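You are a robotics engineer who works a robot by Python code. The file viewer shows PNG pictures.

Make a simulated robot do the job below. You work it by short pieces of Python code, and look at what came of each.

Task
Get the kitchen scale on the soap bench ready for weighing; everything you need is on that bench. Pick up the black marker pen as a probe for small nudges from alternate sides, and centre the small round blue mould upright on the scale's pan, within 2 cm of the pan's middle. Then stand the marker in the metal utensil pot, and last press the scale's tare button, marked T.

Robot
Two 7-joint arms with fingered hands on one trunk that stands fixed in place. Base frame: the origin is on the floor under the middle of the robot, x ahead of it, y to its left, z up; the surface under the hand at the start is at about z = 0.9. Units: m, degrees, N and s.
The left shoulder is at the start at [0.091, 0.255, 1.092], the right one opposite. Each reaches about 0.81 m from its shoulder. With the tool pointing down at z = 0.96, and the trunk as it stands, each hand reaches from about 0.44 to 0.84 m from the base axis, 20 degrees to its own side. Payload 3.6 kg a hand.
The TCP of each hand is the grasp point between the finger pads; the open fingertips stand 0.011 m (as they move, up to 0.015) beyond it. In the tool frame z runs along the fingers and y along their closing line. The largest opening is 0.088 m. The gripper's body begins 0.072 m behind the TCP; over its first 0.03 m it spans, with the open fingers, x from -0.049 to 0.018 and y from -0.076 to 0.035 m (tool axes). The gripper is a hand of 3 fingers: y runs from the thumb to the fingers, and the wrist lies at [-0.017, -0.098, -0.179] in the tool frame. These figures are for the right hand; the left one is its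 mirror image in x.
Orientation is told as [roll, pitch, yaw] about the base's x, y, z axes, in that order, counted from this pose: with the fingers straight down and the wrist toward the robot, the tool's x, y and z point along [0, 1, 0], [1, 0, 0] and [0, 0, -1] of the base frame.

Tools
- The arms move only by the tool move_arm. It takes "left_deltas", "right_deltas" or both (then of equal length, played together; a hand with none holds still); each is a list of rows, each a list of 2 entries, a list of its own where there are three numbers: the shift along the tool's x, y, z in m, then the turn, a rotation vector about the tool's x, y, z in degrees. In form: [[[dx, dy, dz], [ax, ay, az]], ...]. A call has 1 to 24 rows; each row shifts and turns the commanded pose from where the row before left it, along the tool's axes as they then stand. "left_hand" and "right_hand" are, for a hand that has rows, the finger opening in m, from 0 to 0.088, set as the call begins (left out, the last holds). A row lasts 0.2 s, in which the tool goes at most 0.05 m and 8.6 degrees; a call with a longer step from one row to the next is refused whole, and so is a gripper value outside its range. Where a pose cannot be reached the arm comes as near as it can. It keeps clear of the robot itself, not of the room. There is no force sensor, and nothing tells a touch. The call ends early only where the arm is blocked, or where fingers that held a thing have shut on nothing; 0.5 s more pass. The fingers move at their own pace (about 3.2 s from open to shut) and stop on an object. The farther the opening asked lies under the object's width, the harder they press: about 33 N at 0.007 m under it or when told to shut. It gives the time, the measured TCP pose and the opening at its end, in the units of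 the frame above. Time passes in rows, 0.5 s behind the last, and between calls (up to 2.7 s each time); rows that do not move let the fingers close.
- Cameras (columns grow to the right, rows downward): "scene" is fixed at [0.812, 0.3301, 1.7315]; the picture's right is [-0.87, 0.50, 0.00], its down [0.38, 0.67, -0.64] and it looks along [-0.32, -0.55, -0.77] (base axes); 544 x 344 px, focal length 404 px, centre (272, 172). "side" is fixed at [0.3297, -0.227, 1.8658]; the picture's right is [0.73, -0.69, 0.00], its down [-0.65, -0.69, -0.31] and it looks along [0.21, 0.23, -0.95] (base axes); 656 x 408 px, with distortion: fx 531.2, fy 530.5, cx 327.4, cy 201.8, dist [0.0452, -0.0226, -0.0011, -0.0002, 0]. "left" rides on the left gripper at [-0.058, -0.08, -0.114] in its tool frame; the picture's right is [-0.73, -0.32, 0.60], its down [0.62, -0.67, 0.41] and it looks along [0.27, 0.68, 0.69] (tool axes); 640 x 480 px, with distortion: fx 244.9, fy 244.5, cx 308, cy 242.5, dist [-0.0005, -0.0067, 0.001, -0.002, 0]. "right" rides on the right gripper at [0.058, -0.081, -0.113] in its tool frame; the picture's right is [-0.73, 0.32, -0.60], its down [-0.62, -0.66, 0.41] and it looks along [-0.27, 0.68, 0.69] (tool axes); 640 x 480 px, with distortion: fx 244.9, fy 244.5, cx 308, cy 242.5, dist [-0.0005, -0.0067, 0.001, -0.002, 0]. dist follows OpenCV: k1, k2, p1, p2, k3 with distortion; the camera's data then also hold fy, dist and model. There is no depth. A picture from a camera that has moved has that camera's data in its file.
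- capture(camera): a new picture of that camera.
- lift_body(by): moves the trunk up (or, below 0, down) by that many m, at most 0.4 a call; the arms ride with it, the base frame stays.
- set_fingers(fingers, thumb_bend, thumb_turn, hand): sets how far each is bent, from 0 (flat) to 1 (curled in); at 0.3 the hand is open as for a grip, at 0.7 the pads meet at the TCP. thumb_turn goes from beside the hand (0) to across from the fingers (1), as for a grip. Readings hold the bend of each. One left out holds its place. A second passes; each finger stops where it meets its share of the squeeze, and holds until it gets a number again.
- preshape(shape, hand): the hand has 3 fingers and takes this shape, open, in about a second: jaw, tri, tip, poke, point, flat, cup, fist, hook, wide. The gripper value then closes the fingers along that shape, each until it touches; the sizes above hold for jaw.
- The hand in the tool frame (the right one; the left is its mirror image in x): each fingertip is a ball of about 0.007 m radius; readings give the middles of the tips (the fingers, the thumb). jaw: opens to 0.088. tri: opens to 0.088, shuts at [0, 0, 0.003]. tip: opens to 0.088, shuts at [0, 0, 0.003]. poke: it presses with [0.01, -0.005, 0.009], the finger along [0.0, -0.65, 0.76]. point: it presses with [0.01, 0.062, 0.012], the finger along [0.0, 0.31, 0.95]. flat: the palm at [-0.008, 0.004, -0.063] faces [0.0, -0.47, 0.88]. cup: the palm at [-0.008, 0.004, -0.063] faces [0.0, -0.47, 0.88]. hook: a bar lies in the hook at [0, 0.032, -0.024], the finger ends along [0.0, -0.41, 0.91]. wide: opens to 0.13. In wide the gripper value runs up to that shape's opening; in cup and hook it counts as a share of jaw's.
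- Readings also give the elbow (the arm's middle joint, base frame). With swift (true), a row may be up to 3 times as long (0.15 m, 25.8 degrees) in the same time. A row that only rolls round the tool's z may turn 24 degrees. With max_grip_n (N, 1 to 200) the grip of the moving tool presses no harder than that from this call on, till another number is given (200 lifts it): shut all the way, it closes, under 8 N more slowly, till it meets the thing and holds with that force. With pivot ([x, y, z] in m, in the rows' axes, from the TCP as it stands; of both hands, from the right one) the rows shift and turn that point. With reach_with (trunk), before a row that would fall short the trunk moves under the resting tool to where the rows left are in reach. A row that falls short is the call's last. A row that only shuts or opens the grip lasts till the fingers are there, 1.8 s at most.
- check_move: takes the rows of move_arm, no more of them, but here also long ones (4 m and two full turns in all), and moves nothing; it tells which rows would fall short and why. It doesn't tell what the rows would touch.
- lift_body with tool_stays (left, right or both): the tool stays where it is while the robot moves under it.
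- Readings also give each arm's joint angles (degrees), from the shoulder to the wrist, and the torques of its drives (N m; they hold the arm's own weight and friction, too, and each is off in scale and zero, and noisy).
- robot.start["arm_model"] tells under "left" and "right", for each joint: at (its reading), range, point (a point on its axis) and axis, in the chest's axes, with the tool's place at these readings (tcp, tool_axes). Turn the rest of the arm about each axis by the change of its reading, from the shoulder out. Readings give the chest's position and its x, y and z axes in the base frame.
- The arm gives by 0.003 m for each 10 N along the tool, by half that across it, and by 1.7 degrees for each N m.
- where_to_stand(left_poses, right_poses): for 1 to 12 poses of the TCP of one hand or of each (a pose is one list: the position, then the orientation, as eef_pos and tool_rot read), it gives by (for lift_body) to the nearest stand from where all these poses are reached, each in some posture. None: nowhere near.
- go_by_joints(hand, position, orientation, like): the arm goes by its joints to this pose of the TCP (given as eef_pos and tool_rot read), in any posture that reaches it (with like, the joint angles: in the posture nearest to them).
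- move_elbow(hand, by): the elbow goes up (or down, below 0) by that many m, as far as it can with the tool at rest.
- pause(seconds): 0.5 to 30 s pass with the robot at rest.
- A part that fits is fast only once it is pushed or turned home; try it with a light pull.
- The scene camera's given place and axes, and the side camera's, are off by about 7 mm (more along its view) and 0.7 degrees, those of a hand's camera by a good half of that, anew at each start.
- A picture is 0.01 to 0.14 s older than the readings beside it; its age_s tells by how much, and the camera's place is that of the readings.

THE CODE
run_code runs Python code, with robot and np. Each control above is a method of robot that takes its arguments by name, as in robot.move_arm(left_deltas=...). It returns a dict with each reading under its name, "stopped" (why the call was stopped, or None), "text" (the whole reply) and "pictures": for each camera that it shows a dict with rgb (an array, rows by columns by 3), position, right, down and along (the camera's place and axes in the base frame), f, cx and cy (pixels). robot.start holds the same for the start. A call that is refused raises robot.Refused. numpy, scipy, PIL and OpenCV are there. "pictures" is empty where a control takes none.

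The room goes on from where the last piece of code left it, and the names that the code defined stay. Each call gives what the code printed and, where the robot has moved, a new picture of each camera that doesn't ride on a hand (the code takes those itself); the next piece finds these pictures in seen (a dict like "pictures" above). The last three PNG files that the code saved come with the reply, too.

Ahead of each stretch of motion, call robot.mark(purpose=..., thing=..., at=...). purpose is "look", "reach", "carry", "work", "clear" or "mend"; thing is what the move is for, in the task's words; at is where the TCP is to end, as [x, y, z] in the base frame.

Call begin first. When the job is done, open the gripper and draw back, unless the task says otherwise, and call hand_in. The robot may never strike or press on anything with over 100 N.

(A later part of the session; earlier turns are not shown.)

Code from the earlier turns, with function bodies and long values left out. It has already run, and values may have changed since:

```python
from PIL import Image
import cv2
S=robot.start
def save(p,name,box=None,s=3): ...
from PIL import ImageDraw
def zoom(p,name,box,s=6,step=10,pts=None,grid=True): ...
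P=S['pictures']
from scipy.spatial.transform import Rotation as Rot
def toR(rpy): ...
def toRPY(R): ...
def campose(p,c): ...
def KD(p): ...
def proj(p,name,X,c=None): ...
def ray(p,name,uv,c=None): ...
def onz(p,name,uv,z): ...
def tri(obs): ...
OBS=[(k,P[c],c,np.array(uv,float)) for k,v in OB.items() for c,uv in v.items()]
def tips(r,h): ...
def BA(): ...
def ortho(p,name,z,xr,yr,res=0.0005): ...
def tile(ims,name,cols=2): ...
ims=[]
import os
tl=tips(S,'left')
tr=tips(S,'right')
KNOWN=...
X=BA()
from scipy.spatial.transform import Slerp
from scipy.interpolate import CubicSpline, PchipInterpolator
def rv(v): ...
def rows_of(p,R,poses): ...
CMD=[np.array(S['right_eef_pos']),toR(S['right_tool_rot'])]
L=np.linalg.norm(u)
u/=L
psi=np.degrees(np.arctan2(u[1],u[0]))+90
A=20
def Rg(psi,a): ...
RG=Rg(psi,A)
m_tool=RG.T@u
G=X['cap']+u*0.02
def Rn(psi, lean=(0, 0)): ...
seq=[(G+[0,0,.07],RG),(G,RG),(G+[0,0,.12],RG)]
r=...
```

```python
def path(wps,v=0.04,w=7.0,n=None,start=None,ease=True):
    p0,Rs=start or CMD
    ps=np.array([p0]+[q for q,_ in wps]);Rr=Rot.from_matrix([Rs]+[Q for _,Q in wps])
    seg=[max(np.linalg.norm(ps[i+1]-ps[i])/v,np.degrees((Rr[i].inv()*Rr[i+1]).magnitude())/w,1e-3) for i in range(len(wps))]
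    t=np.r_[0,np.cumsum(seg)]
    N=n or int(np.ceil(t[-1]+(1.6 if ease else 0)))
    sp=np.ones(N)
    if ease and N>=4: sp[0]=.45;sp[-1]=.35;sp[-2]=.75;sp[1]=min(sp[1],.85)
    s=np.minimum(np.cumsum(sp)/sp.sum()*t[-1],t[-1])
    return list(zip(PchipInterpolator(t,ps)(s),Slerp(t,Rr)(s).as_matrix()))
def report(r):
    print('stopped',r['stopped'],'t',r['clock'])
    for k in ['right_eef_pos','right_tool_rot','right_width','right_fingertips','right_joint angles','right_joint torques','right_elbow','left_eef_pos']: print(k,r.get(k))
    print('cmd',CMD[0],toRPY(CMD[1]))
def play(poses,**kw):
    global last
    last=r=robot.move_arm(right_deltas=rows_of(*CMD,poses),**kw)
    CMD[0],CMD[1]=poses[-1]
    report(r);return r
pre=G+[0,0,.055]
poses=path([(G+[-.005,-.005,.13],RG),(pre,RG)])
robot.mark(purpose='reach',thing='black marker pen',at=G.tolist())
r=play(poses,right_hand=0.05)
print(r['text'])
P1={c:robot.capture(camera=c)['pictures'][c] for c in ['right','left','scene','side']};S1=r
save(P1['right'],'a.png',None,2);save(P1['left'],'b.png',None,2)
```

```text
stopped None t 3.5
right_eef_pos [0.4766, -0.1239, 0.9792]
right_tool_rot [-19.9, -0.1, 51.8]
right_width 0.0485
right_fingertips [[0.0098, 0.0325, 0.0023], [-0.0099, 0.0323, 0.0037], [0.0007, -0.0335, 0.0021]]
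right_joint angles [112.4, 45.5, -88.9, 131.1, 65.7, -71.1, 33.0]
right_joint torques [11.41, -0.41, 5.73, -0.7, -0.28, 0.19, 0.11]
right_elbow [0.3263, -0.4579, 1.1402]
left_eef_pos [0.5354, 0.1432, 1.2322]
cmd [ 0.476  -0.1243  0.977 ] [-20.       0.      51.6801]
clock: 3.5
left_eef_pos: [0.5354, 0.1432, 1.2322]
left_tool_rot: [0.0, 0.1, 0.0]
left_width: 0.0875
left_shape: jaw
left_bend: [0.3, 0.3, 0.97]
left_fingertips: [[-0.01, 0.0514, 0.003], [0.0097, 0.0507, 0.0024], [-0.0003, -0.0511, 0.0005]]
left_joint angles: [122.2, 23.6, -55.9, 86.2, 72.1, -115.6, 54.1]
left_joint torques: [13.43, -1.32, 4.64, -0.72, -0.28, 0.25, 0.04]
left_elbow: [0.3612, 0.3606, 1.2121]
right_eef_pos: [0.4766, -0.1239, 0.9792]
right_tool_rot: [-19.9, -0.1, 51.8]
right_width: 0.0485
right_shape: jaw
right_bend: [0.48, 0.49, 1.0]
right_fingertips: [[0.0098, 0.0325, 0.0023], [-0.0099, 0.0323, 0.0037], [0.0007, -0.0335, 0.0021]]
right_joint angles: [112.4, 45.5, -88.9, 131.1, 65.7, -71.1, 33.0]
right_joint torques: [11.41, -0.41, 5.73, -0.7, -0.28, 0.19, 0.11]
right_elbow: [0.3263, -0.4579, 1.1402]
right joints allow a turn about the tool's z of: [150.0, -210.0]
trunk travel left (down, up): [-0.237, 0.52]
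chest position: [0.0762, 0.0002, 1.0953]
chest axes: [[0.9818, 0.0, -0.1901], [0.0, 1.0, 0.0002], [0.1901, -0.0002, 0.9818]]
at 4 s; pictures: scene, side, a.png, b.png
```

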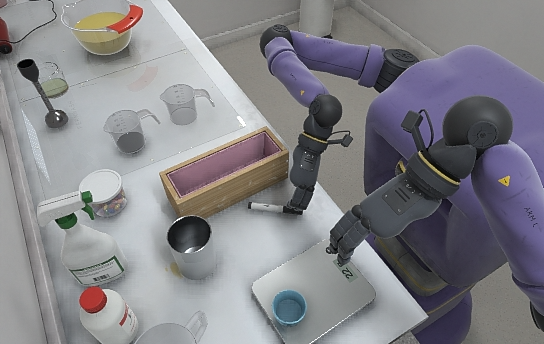

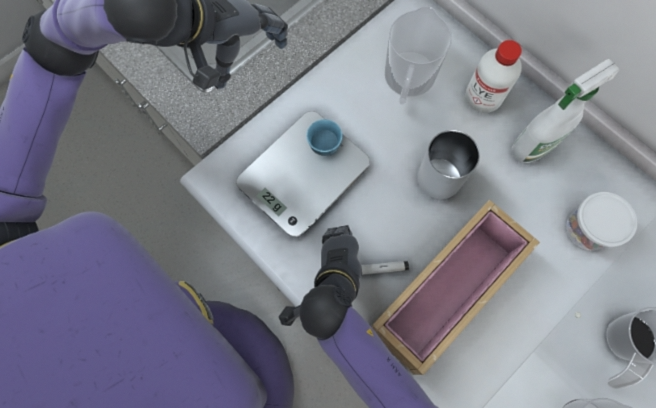

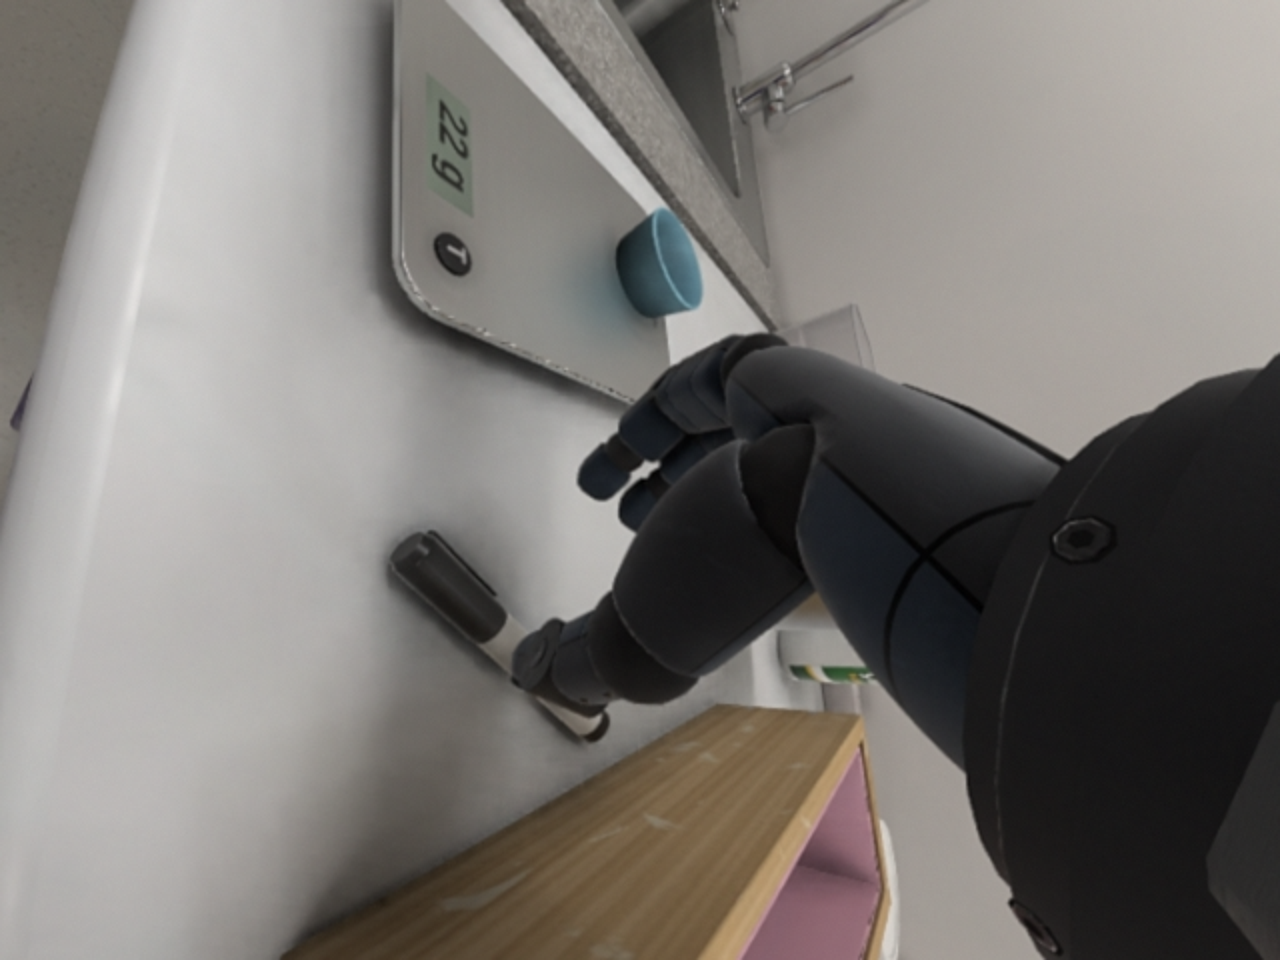

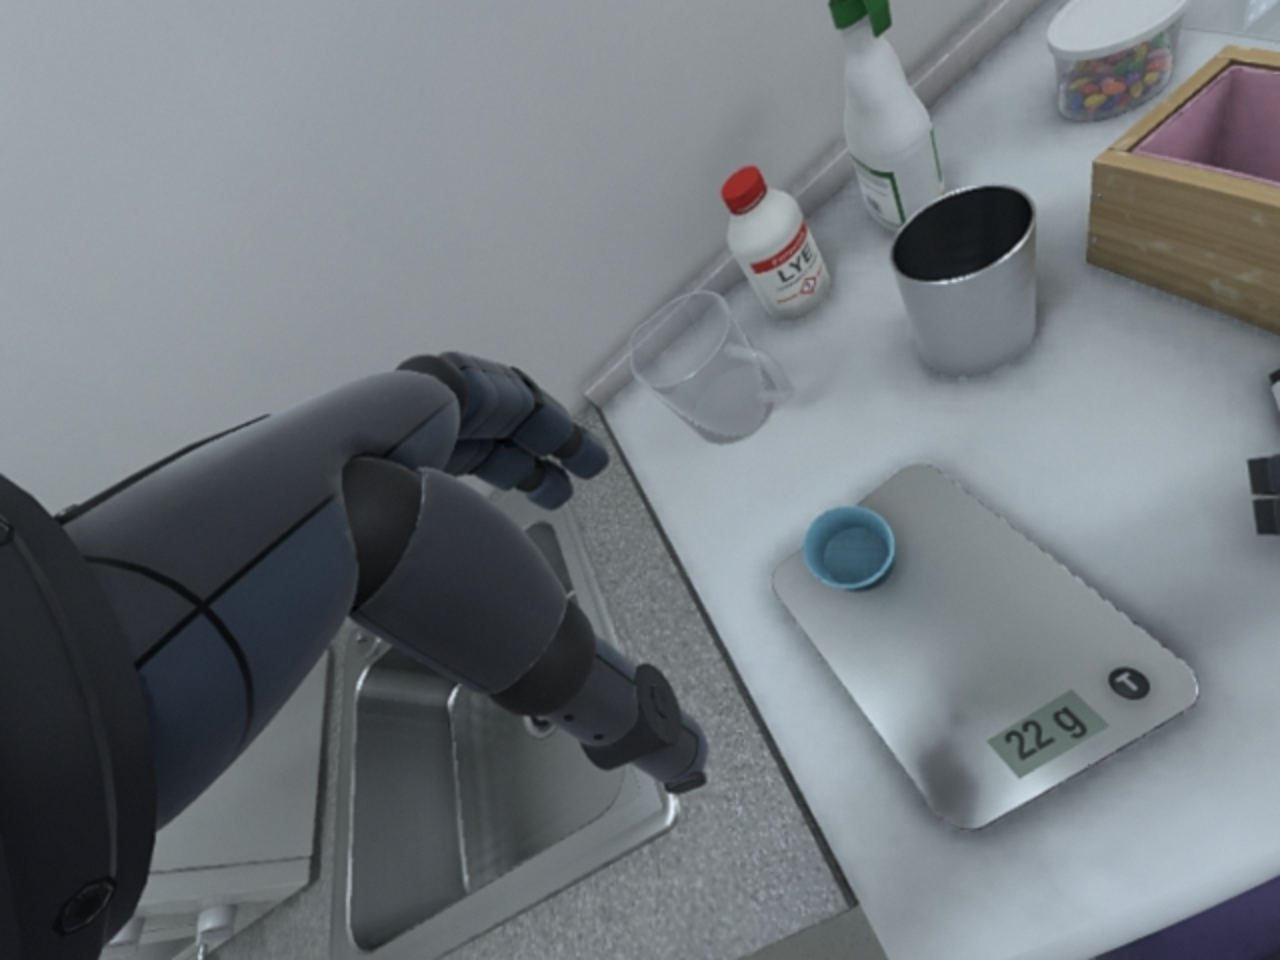

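```python
pts=proj(P1['right'],'right',np.array([X[k] for k in ['T','dFR','dNR','dFL','dNL','cap','junc','tail','bFL','iFL','mould']]+list(tips(S1,'right'))))
print(pts)
zoom(P1['right'],'a.png',(180,20,370,180),7,pts=pts)
zoom(P1['right'],'b.png',(180,210,450,400),6,pts=pts)
zoom(P1['scene'],'c.png',(235,150,335,230),10,pts=proj(P1['scene'],'scene',tips(S1,'right')))
```

```text
[[230.4814 127.4985]
 [240.638  108.9826]
 [218.0683  94.7668]
 [238.7327  55.1507]
 [216.3541  37.1352]
 [209.3565 273.0655]
 [249.4646 313.1507]
 [302.6254 363.7846]
 [434.9455 357.5093]
 [434.8457 370.7858]
 [340.7696 130.1552]
 [300.2237 239.2993]
 [319.3358 257.3465]
 [270.5609 332.913 ]]
at 4 s; pictures: a.png, b.png, c.png
```

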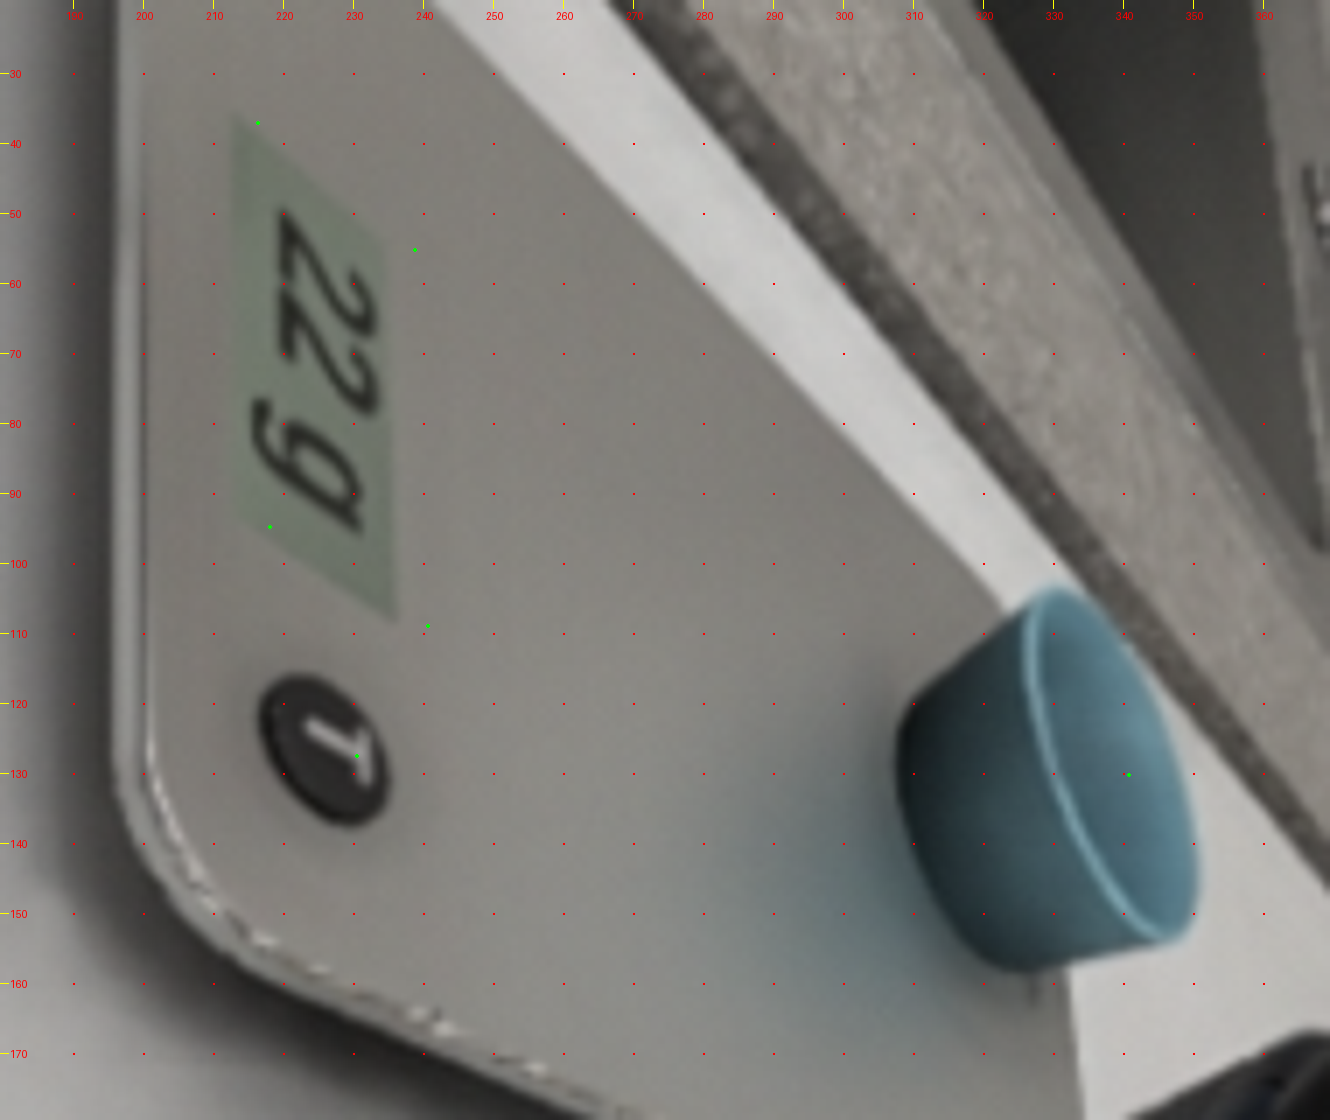

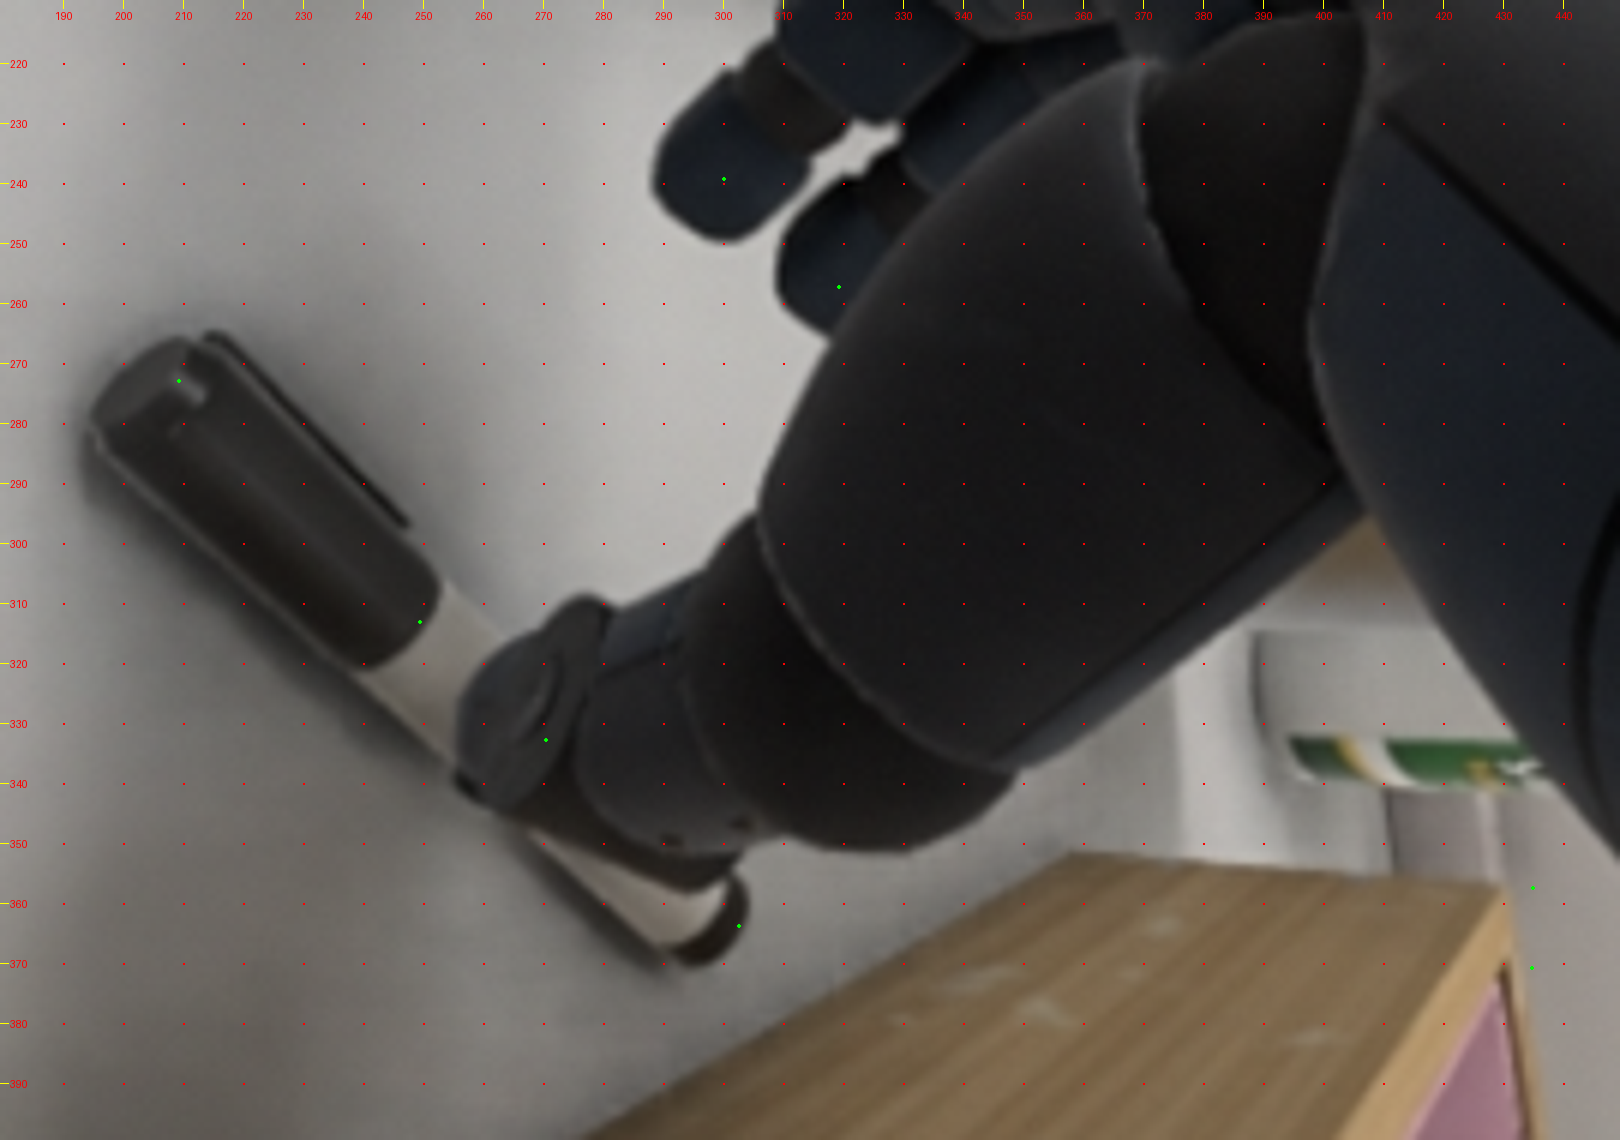

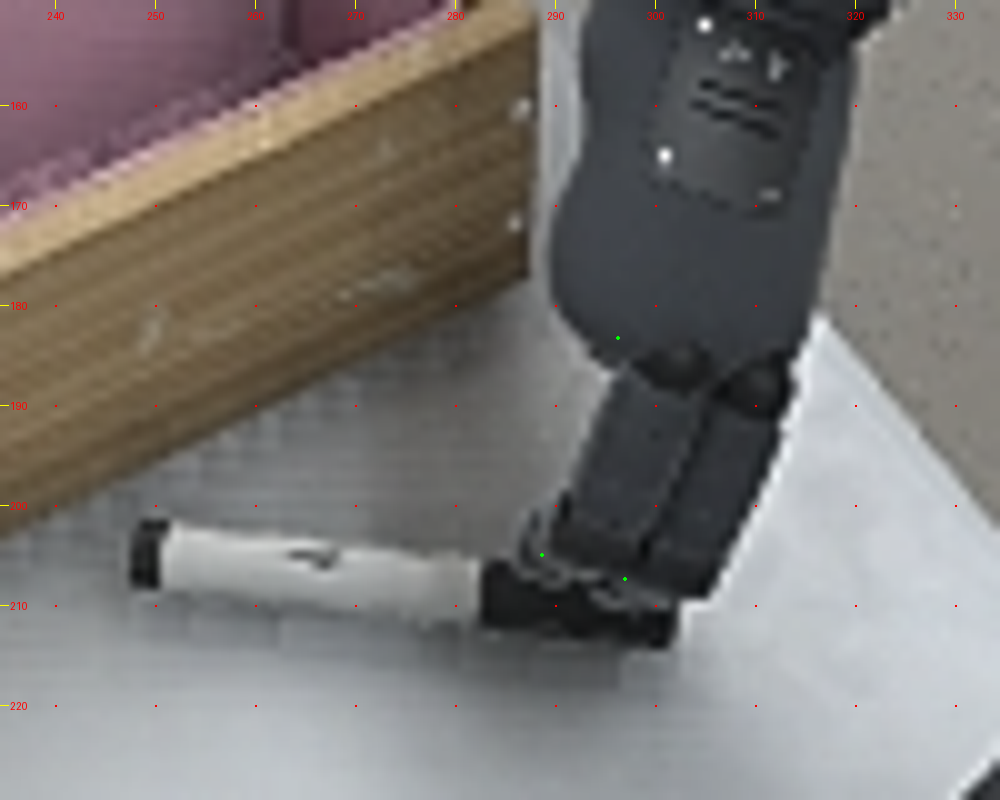

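```python
for k,uv in dict(T=(226.6,126.8),dFR=(236.4,108.7),dNR=(213.6,93.6),dFL=(234.4,54.5),dNL=(212.5,35.8),cap=(203.3,273.3),bFL=(430.3,356.7),iFL=(430,369.5),mould=(338.3,129)).items():
    OBS.append((k,P1['right'],'right',np.array(uv)))
OBS+= [('bFLb',P1['right'],'right',np.array((358,351.2))),('bFLb',P['left'],'left',np.array((542.5,131)))]
t1=tips(S1,'right')
KNOWN+=[(t1[0],P1['right'],'right',np.array((299.5,238)),2),(t1[1],P1['right'],'right',np.array((319,256)),2)]
X=BA()
for x,p,c,uv,s in KNOWN: print(c,(proj(p,c,x)[0]-uv).round(1))
print(onz(P1['right'],'right',[(358,351.2),(276,399),(139,479)],X['bNLb'][2]))
tile([ortho(p,c,X['cap'][2],(0.42,0.60),(-0.22,-0.08),0.0003) for p,c in [(P['side'],'side'),(P['right'],'right'),(P1['right'],'right')]],'c.png',3)
```

```text
scene [ 0.0096 -0.0032  0.0062] [0.0835 0.1875 0.2455]
side [ 0.0035 -0.001  -0.0054] [-0.4418 -0.0723  0.3711]
left [ 0.0033  0.0002 -0.0018] [-0.4343  0.0598  0.1982]
right [ 0.0091  0.0043 -0.0022] [-0.4439  0.0758  0.1382]
T [0.4674 0.0105 0.9191] [('side', [-0.0, 0.1]), ('left', [0.0, -0.0]), ('right', [0.1, -0.2]), ('right', [-0.1, -0.0])]
bFL [ 0.725  -0.2166  1.0009] [('side', [-0.1, 0.0]), ('right', [-0.2, -0.3]), ('left', [0.5, -0.1]), ('scene', [-0.6, 0.5]), ('right', [0.0, -0.0])]
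bFLb [ 0.7256 -0.2172  0.8991] [('right', [0.1, 0.1]), ('left', [-0.0, 0.1])]
bFR [ 0.7281 -0.3227  1.0015] [('side', [-0.0, -0.0]), ('scene', [-0.1, -0.3]), ('left', [-0.0, 0.1])]
bNL [ 0.4297 -0.2269  1.0018] [('right', [0.2, -0.0]), ('scene', [0.5, 0.2])]
bNLb [ 0.4305 -0.2265  0.9009] [('right', [0.1, -0.0]), ('scene', [0.1, 0.0])]
bNR [ 0.4327 -0.3317  0.9998] [('side', [0.0, -0.1]), ('right', [0.3, 0.1]), ('scene', [0.4, 0.3])]
cap [ 0.4585 -0.1126  0.9087] [('side', [-0.1, 0.3]), ('right', [0.1, 0.1]), ('scene', [-0.4, -0.0]), ('right', [0.0, -0.2])]
crumb [ 0.7176 -0.4637  0.9035] [('side', [0.2, -0.1]), ('scene', [0.4, 0.1])]
crumb2 [ 0.4484 -0.4657  0.9004] [('right', [0.1, -0.0]), ('scene', [0.1, 0.0])]
dFL [0.4749 0.0958 0.9179] [('side', [0.4, -0.4]), ('left', [0.3, 0.4]), ('right', [-0.1, 0.1]), ('scene', [-0.5, 0.4]), ('right', [0.1, -0.0])]
dFR [0.4777 0.0363 0.9184] [('side', [0.3, -0.0]), ('left', [-0.1, 0.3]), ('right', [0.1, 0.1]), ('scene', [-0.4, -0.2]), ('right', [-0.0, -0.1])]
dNL [0.4514 0.0942 0.9178] [('side', [-0.5, -0.2]), ('left', [0.2, -0.2]), ('scene', [-0.1, 0.1]), ('right', [-0.0, -0.0])]
dNR [0.4547 0.0348 0.9185] [('side', [-0.3, 0.2]), ('left', [-0.0, -0.0]), ('right', [-0.2, -0.1]), ('right', [0.1, 0.2])]
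diam [ 0.8911 -0.0639  0.9367] [('side', [0.1, -0.2]), ('left', [0.4, 0.1]), ('right', [-0.1, -0.2])]
iFL [ 0.7121 -0.229   1.0009] [('side', [-0.0, -0.0]), ('right', [-0.4, 0.1]), ('left', [-0.1, -0.1]), ('scene', [0.0, 0.1]), ('right', [0.1, 0.2])]
iFR [ 0.7155 -0.3112  1.0015] [('side', [-0.0, 0.2]), ('right', [-0.1, -0.0]), ('left', [-0.1, -0.1]), ('scene', [0.0, -0.1])]
junc [ 0.4967 -0.1431  0.9083] [('side', [0.4, -0.1]), ('right', [-0.6, 0.1]), ('scene', [-0.2, -0.2])]
lye [ 0.9269 -0.0613  1.0656] [('side', [-0.3, 0.1]), ('scene', [0.1, 0.7]), ('left', [0.4, -0.4]), ('right', [0.4, -0.2])]
mould [0.6197 0.0846 0.9499] [('side', [-0.6, 0.1]), ('left', [-1.0, -0.0]), ('right', [0.0, 0.1]), ('scene', [0.0, -0.5]), ('right', [-0.0, 0.3])]
pot [ 0.7331 -0.12    1.024 ] [('side', [-0.1, 0.2]), ('left', [-2.0, 0.1]), ('right', [0.9, 0.3]), ('scene', [0.4, -0.3])]
tail [ 0.5649 -0.1966  0.9083] [('side', [0.1, 0.2]), ('right', [-0.3, -0.2]), ('scene', [-0.1, -0.0])]
right [-1.5  0.3]
right [-1.3 -0. ]
right [ 0.8 -3.3]
left [ 1.4 -1.7]
left [ 0.8 -0.2]
scene [ 0.2 -0.3]
scene [ 0.6 -0.5]
scene [-0.4 -0.8]
scene [ 0.8 -0.5]
scene [ 0.7 -0.7]
side [ 0.7 -0.2]
side [ 0.1 -0.2]
side [ 0.6 -0.6]
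right [0.2 0.1]
right [-0.3  0.1]
[[ 0.7216 -0.2162  0.9009]
 [ 0.5405 -0.2225  0.9009]
 [ 0.4298 -0.2272  0.9009]]
at 4 s; pictures: c.png
```

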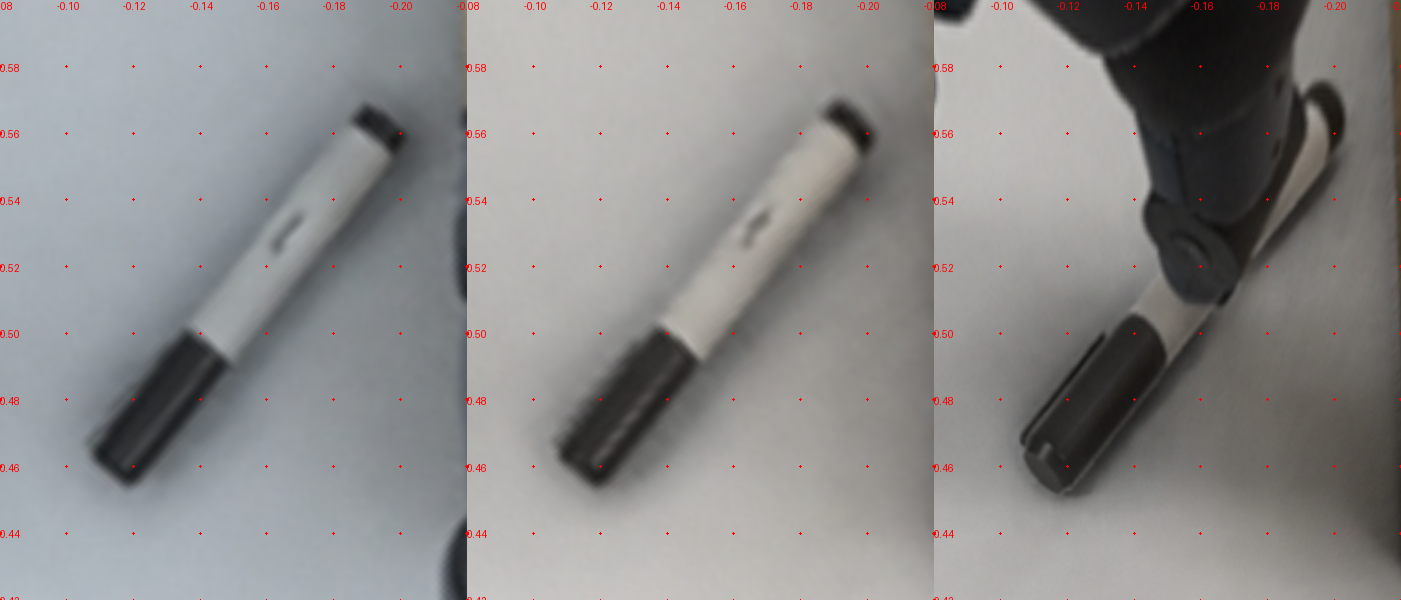

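```python
u=X['tail']-X['cap'];u[2]=0;L=np.linalg.norm(u);u/=L
G=X['cap']+u*0.021+RG[:,1]*0.001;G[2]=0.9143
def sync(r): CMD[0]=np.array(r['right_eef_pos'])
sync(S1)
robot.mark(purpose='reach',thing='black marker pen',at=G.tolist())
r=play(path([(G,RG)],v=0.02),right_hand=0.036)
def cap(*cs): return {c:robot.capture(camera=c)['pictures'][c] for c in cs}
P2=cap('right','scene');S2=r
print(tips(r,'right'))
zoom(P2['right'],'a.png',(200,190,420,420),5,pts=proj(P2['right'],'right',np.array([X['cap'],X['junc'],X['tail']]+list(tips(r,'right')))))
zoom(P2['scene'],'b.png',(235,160,335,240),10,pts=proj(P2['scene'],'scene',tips(r,'right')))
```

```text
stopped None t 4.8
right_eef_pos [0.4757, -0.1246, 0.9165]
right_tool_rot [-20.0, -0.2, 51.6]
right_width 0.0325
right_fingertips [[0.0103, 0.0239, 0.0031], [-0.0097, 0.0241, 0.0038], [-0.0003, -0.0253, 0.0036]]
right_joint angles [103.7, 46.0, -93.3, 132.9, 52.6, -68.5, 36.5]
right_joint torques [9.65, -0.12, 4.59, -0.23, -0.26, 0.2, 0.0]
right_elbow [0.3309, -0.4582, 1.1043]
left_eef_pos [0.5345, 0.1438, 1.2331]
cmd [ 0.4757 -0.1249  0.9143] [-20.       0.      51.6801]
[[ 0.4838 -0.1005  0.9101]
 [ 0.4988 -0.1122  0.9163]
 [ 0.4612 -0.1454  0.9131]]
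at 5 s; pictures: scene, side, a.png, b.png
```

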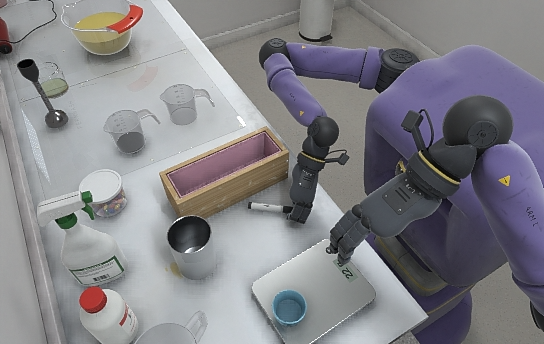

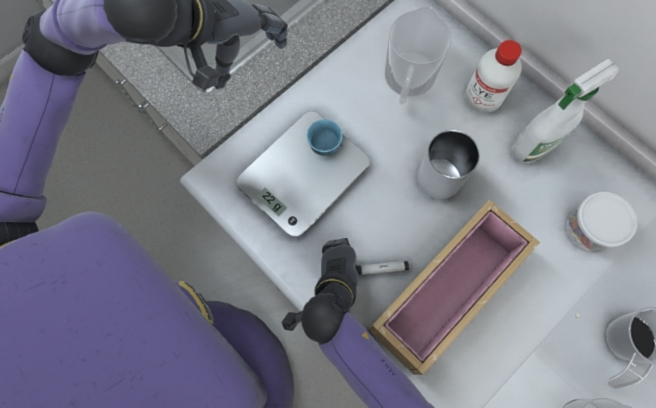

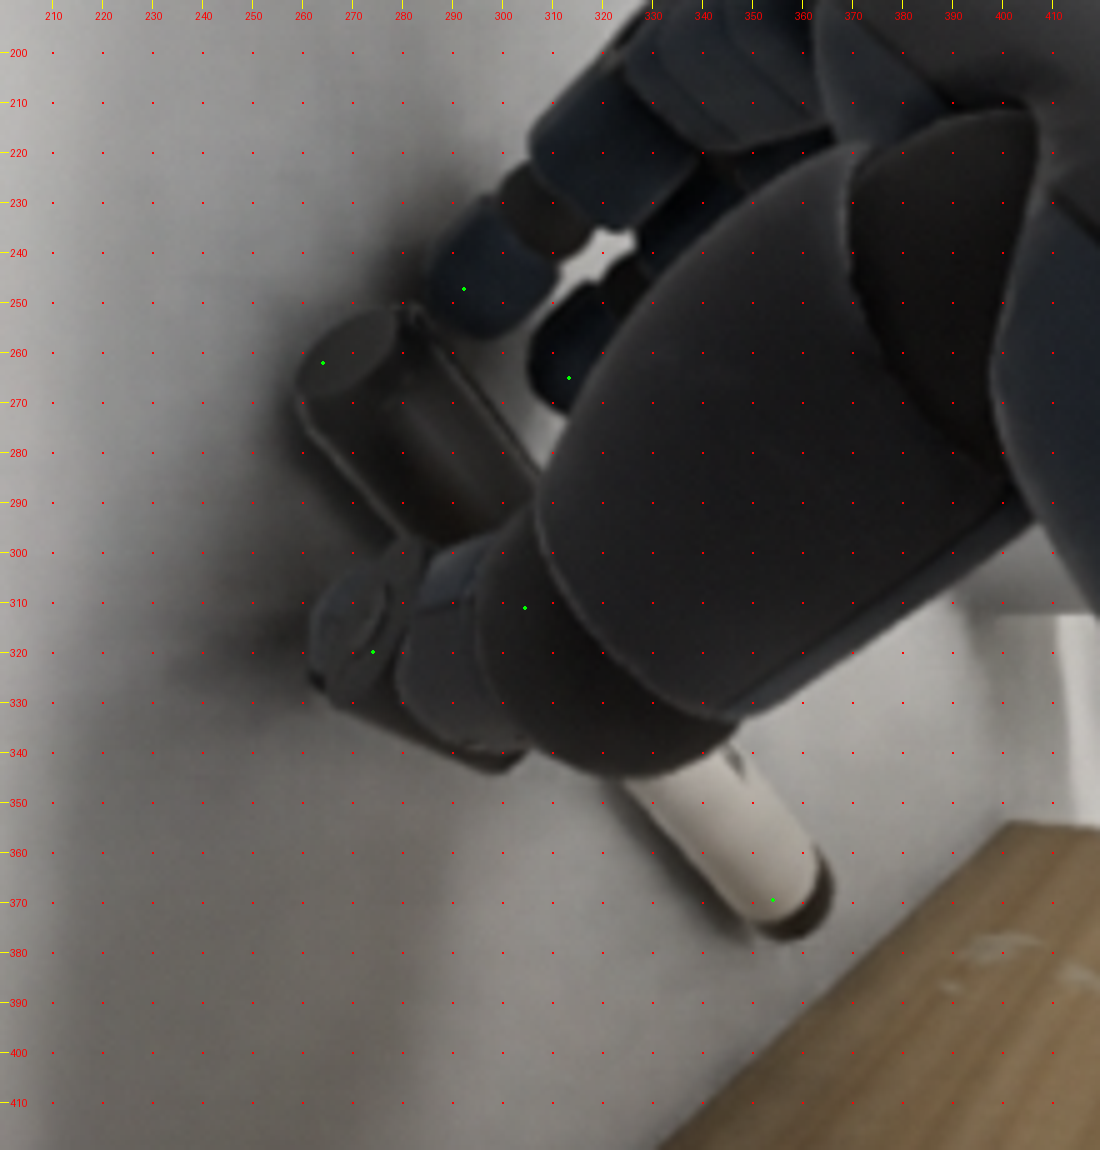

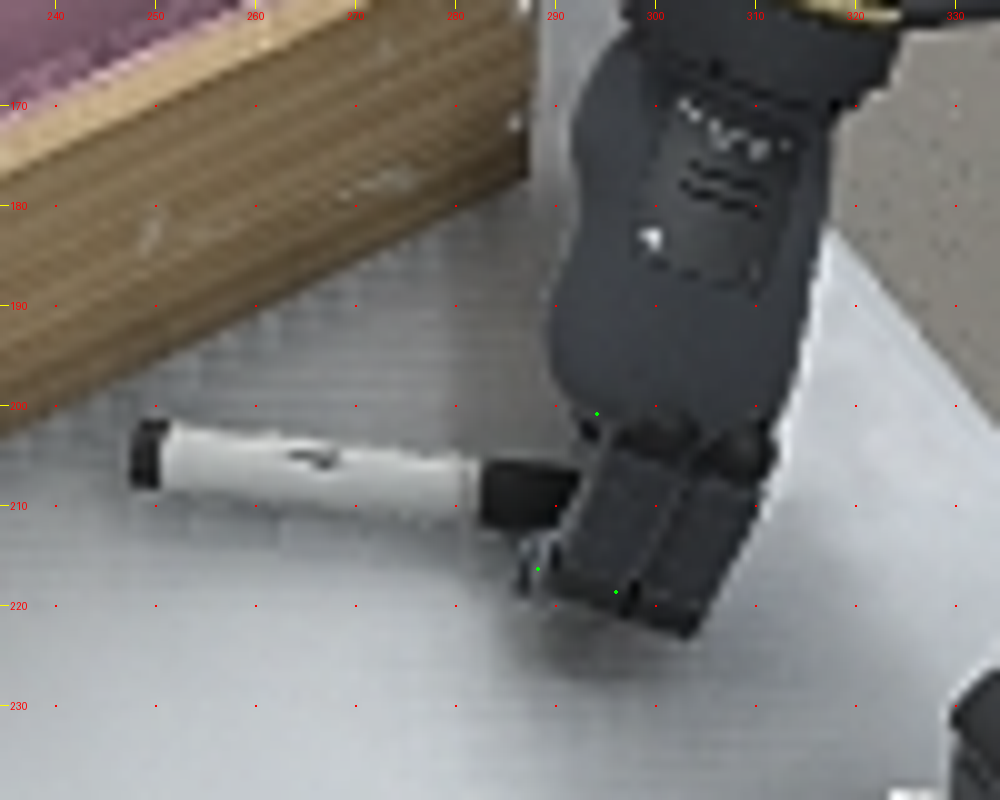

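```python
c=robot.capture(camera='right');print(c['text']);
p=c['pictures']['right'];print({k:v for k,v in p.items() if k!='rgb'})
for pp,ss in [(P['right'],S),(P1['right'],S1),(P2['right'],S2),(p,S2)]:
    R=toR(ss['right_tool_rot']);print(R.T@(pp['position']-ss['right_eef_pos']),R.T@pp['along'],R.T@pp['right'])
print(S2['pictures'].keys())
zoom(p,'a.png',(200,190,420,420),5,pts=proj(p,'right',np.array([X['cap'],X['junc'],X['tail'],X['bFLb']]+list(tips(r,'right')))))
```

```text
taken
{'position': array([ 0.3519, -0.1299,  1.0033]), 'right': array([ 0.5771, -0.0523,  0.8149]), 'down': array([ 0.1597, -0.9715, -0.1754]), 'along': array([ 0.8009,  0.2313, -0.5523]), 'f': 244.9, 'cx': 308.0, 'cy': 242.5, 'fy': 244.5, 'dist': array([-0.0005, -0.0067,  0.001 , -0.002 ,  0.    ]), 'model': 'radial', 'age_s': 0.046}
[ 0.0578 -0.0803 -0.1132] [-0.2646  0.676   0.6878] [-0.7351  0.3203 -0.5976]
[ 0.059  -0.0811 -0.1134] [-0.2658  0.6738  0.6894] [-0.7343  0.3219 -0.5977]
[ 0.0583 -0.0807 -0.1139] [-0.2651  0.6768  0.6867] [-0.7339  0.3203 -0.5989]
[ 0.0583 -0.0807 -0.1139] [-0.2651  0.6768  0.6867] [-0.7339  0.3203 -0.5989]
dict_keys([])
at 5 s; pictures: a.png
```

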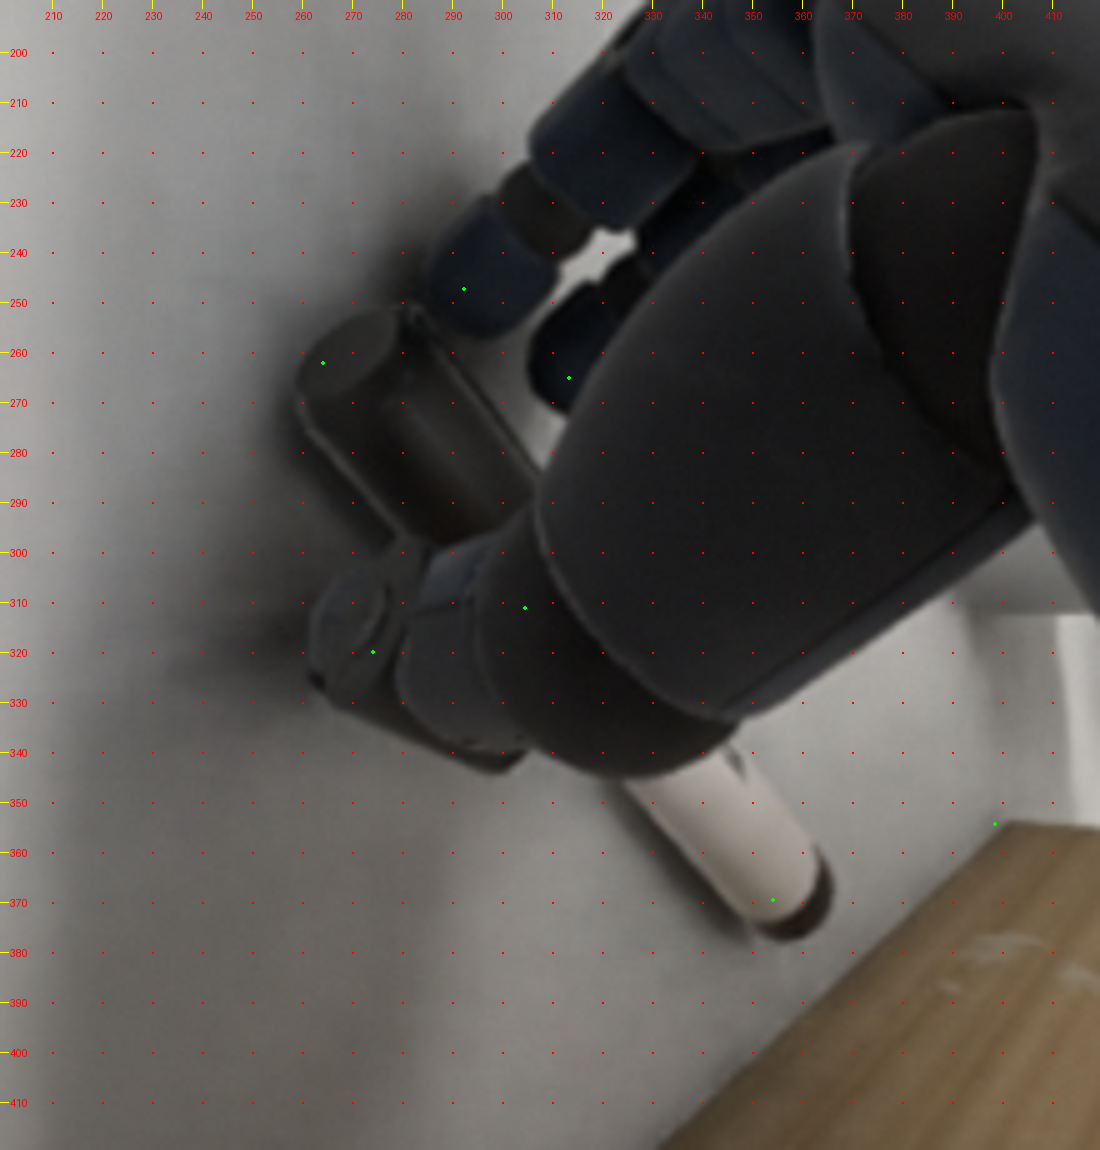

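```python
r=play([(CMD[0].copy(),CMD[1].copy())],right_hand=0.0,max_grip_n=22)
P3=cap('right','scene');S3=r
print(tips(r,'right'),r['right_bend'])
zoom(P3['right'],'a.png',(200,190,420,420),5,pts=proj(P3['right'],'right',np.array([X['cap'],X['junc'],X['tail'],X['bFLb']]+list(tips(r,'right')))))
```

```text
stopped None t 6.5
right_eef_pos [0.4759, -0.1246, 0.9169]
right_tool_rot [-20.2, -0.3, 51.7]
right_width 0.0128
right_fingertips [[0.0099, 0.0137, 0.0034], [-0.0109, 0.0144, 0.0029], [-0.0029, -0.0118, 0.0024]]
right_joint angles [103.7, 46.0, -93.3, 132.9, 52.6, -68.6, 36.6]
right_joint torques [10.05, -0.84, 4.22, -0.15, -0.03, -0.01, 0.06]
right_elbow [0.3309, -0.4582, 1.1043]
left_eef_pos [0.5345, 0.144, 1.233]
cmd [ 0.4757 -0.1249  0.9143] [-20.       0.      51.6801]
[[ 0.478  -0.1088  0.9104]
 [ 0.4936 -0.1203  0.918 ]
 [ 0.4714 -0.1361  0.9156]] [0.65, 0.65, 1.0]
at 7 s; pictures: scene, side, a.png
```

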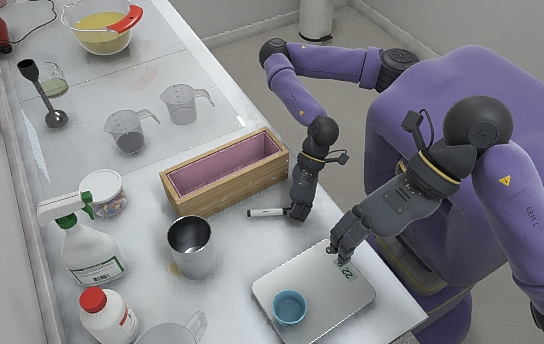

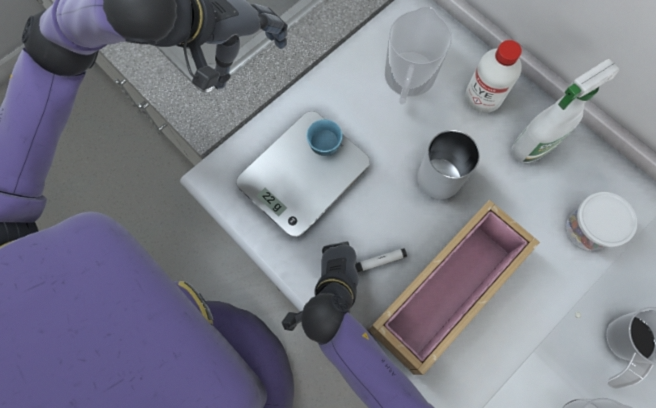

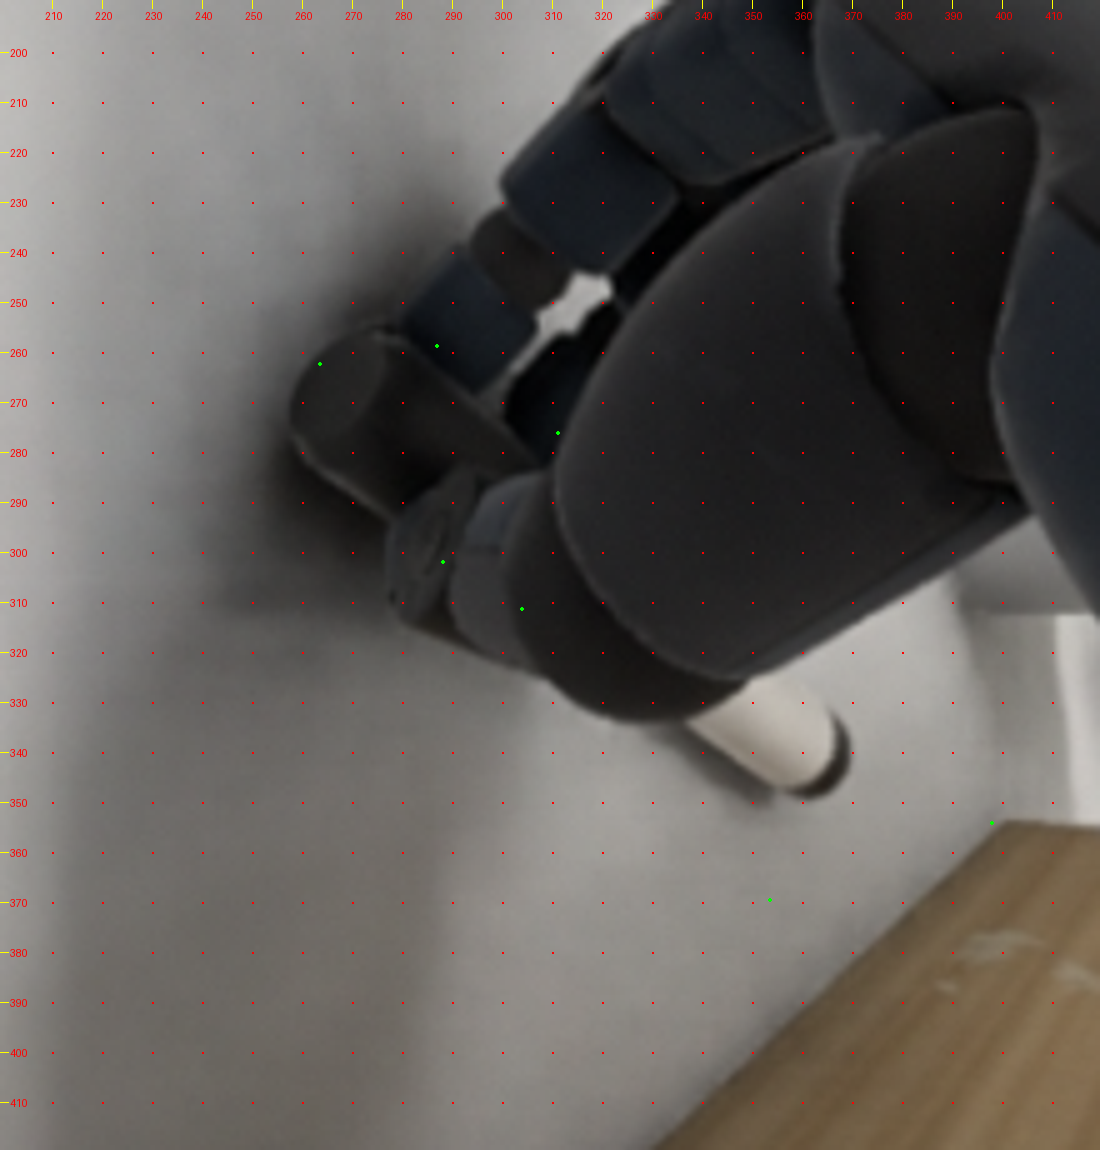

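```python
q=G+[0.005,0.012,0.06]
robot.mark(purpose='carry',thing='black marker pen',at=q.tolist())
r=play(path([(G+[0,0.001,0.02],RG),(q,RG)],v=0.02))
P4=cap('right','scene','side','left');S4=r
print(tips(r,'right'),r['right_bend'])
zoom(P4['right'],'a.png',(200,190,420,420),5)
zoom(P4['scene'],'b.png',(225,160,335,240),10)
zoom(P4['side'],'c.png',(310,200,440,300),8)
```

```text
stopped stopped in row 5 (right hand): the held thing left the tool; the commanded pose is now the measured one t 7.9
right_eef_pos [0.4812, -0.1122, 0.9742]
right_tool_rot [-20.0, 0.0, 51.8]
right_width 0.0001
right_fingertips [[0.0102, 0.0054, 0.0025], [-0.0096, 0.0047, 0.0034], [0.0, -0.0049, 0.0015]]
right_joint angles [111.0, 43.1, -89.0, 129.6, 63.9, -71.4, 34.0]
right_joint torques [11.64, -0.97, 5.85, -0.79, -0.39, 0.19, 0.1]
right_elbow [0.3334, -0.4493, 1.1375]
left_eef_pos [0.5349, 0.1441, 1.2328]
cmd [ 0.4807 -0.1129  0.9743] [-20.       0.      51.6801]
[[ 0.4777 -0.1026  0.9684]
 [ 0.4921 -0.1148  0.9743]
 [ 0.4786 -0.1164  0.9728]] [0.71, 0.7, 1.0]
at 8 s; pictures: scene, side, a.png, b.png, c.png
```

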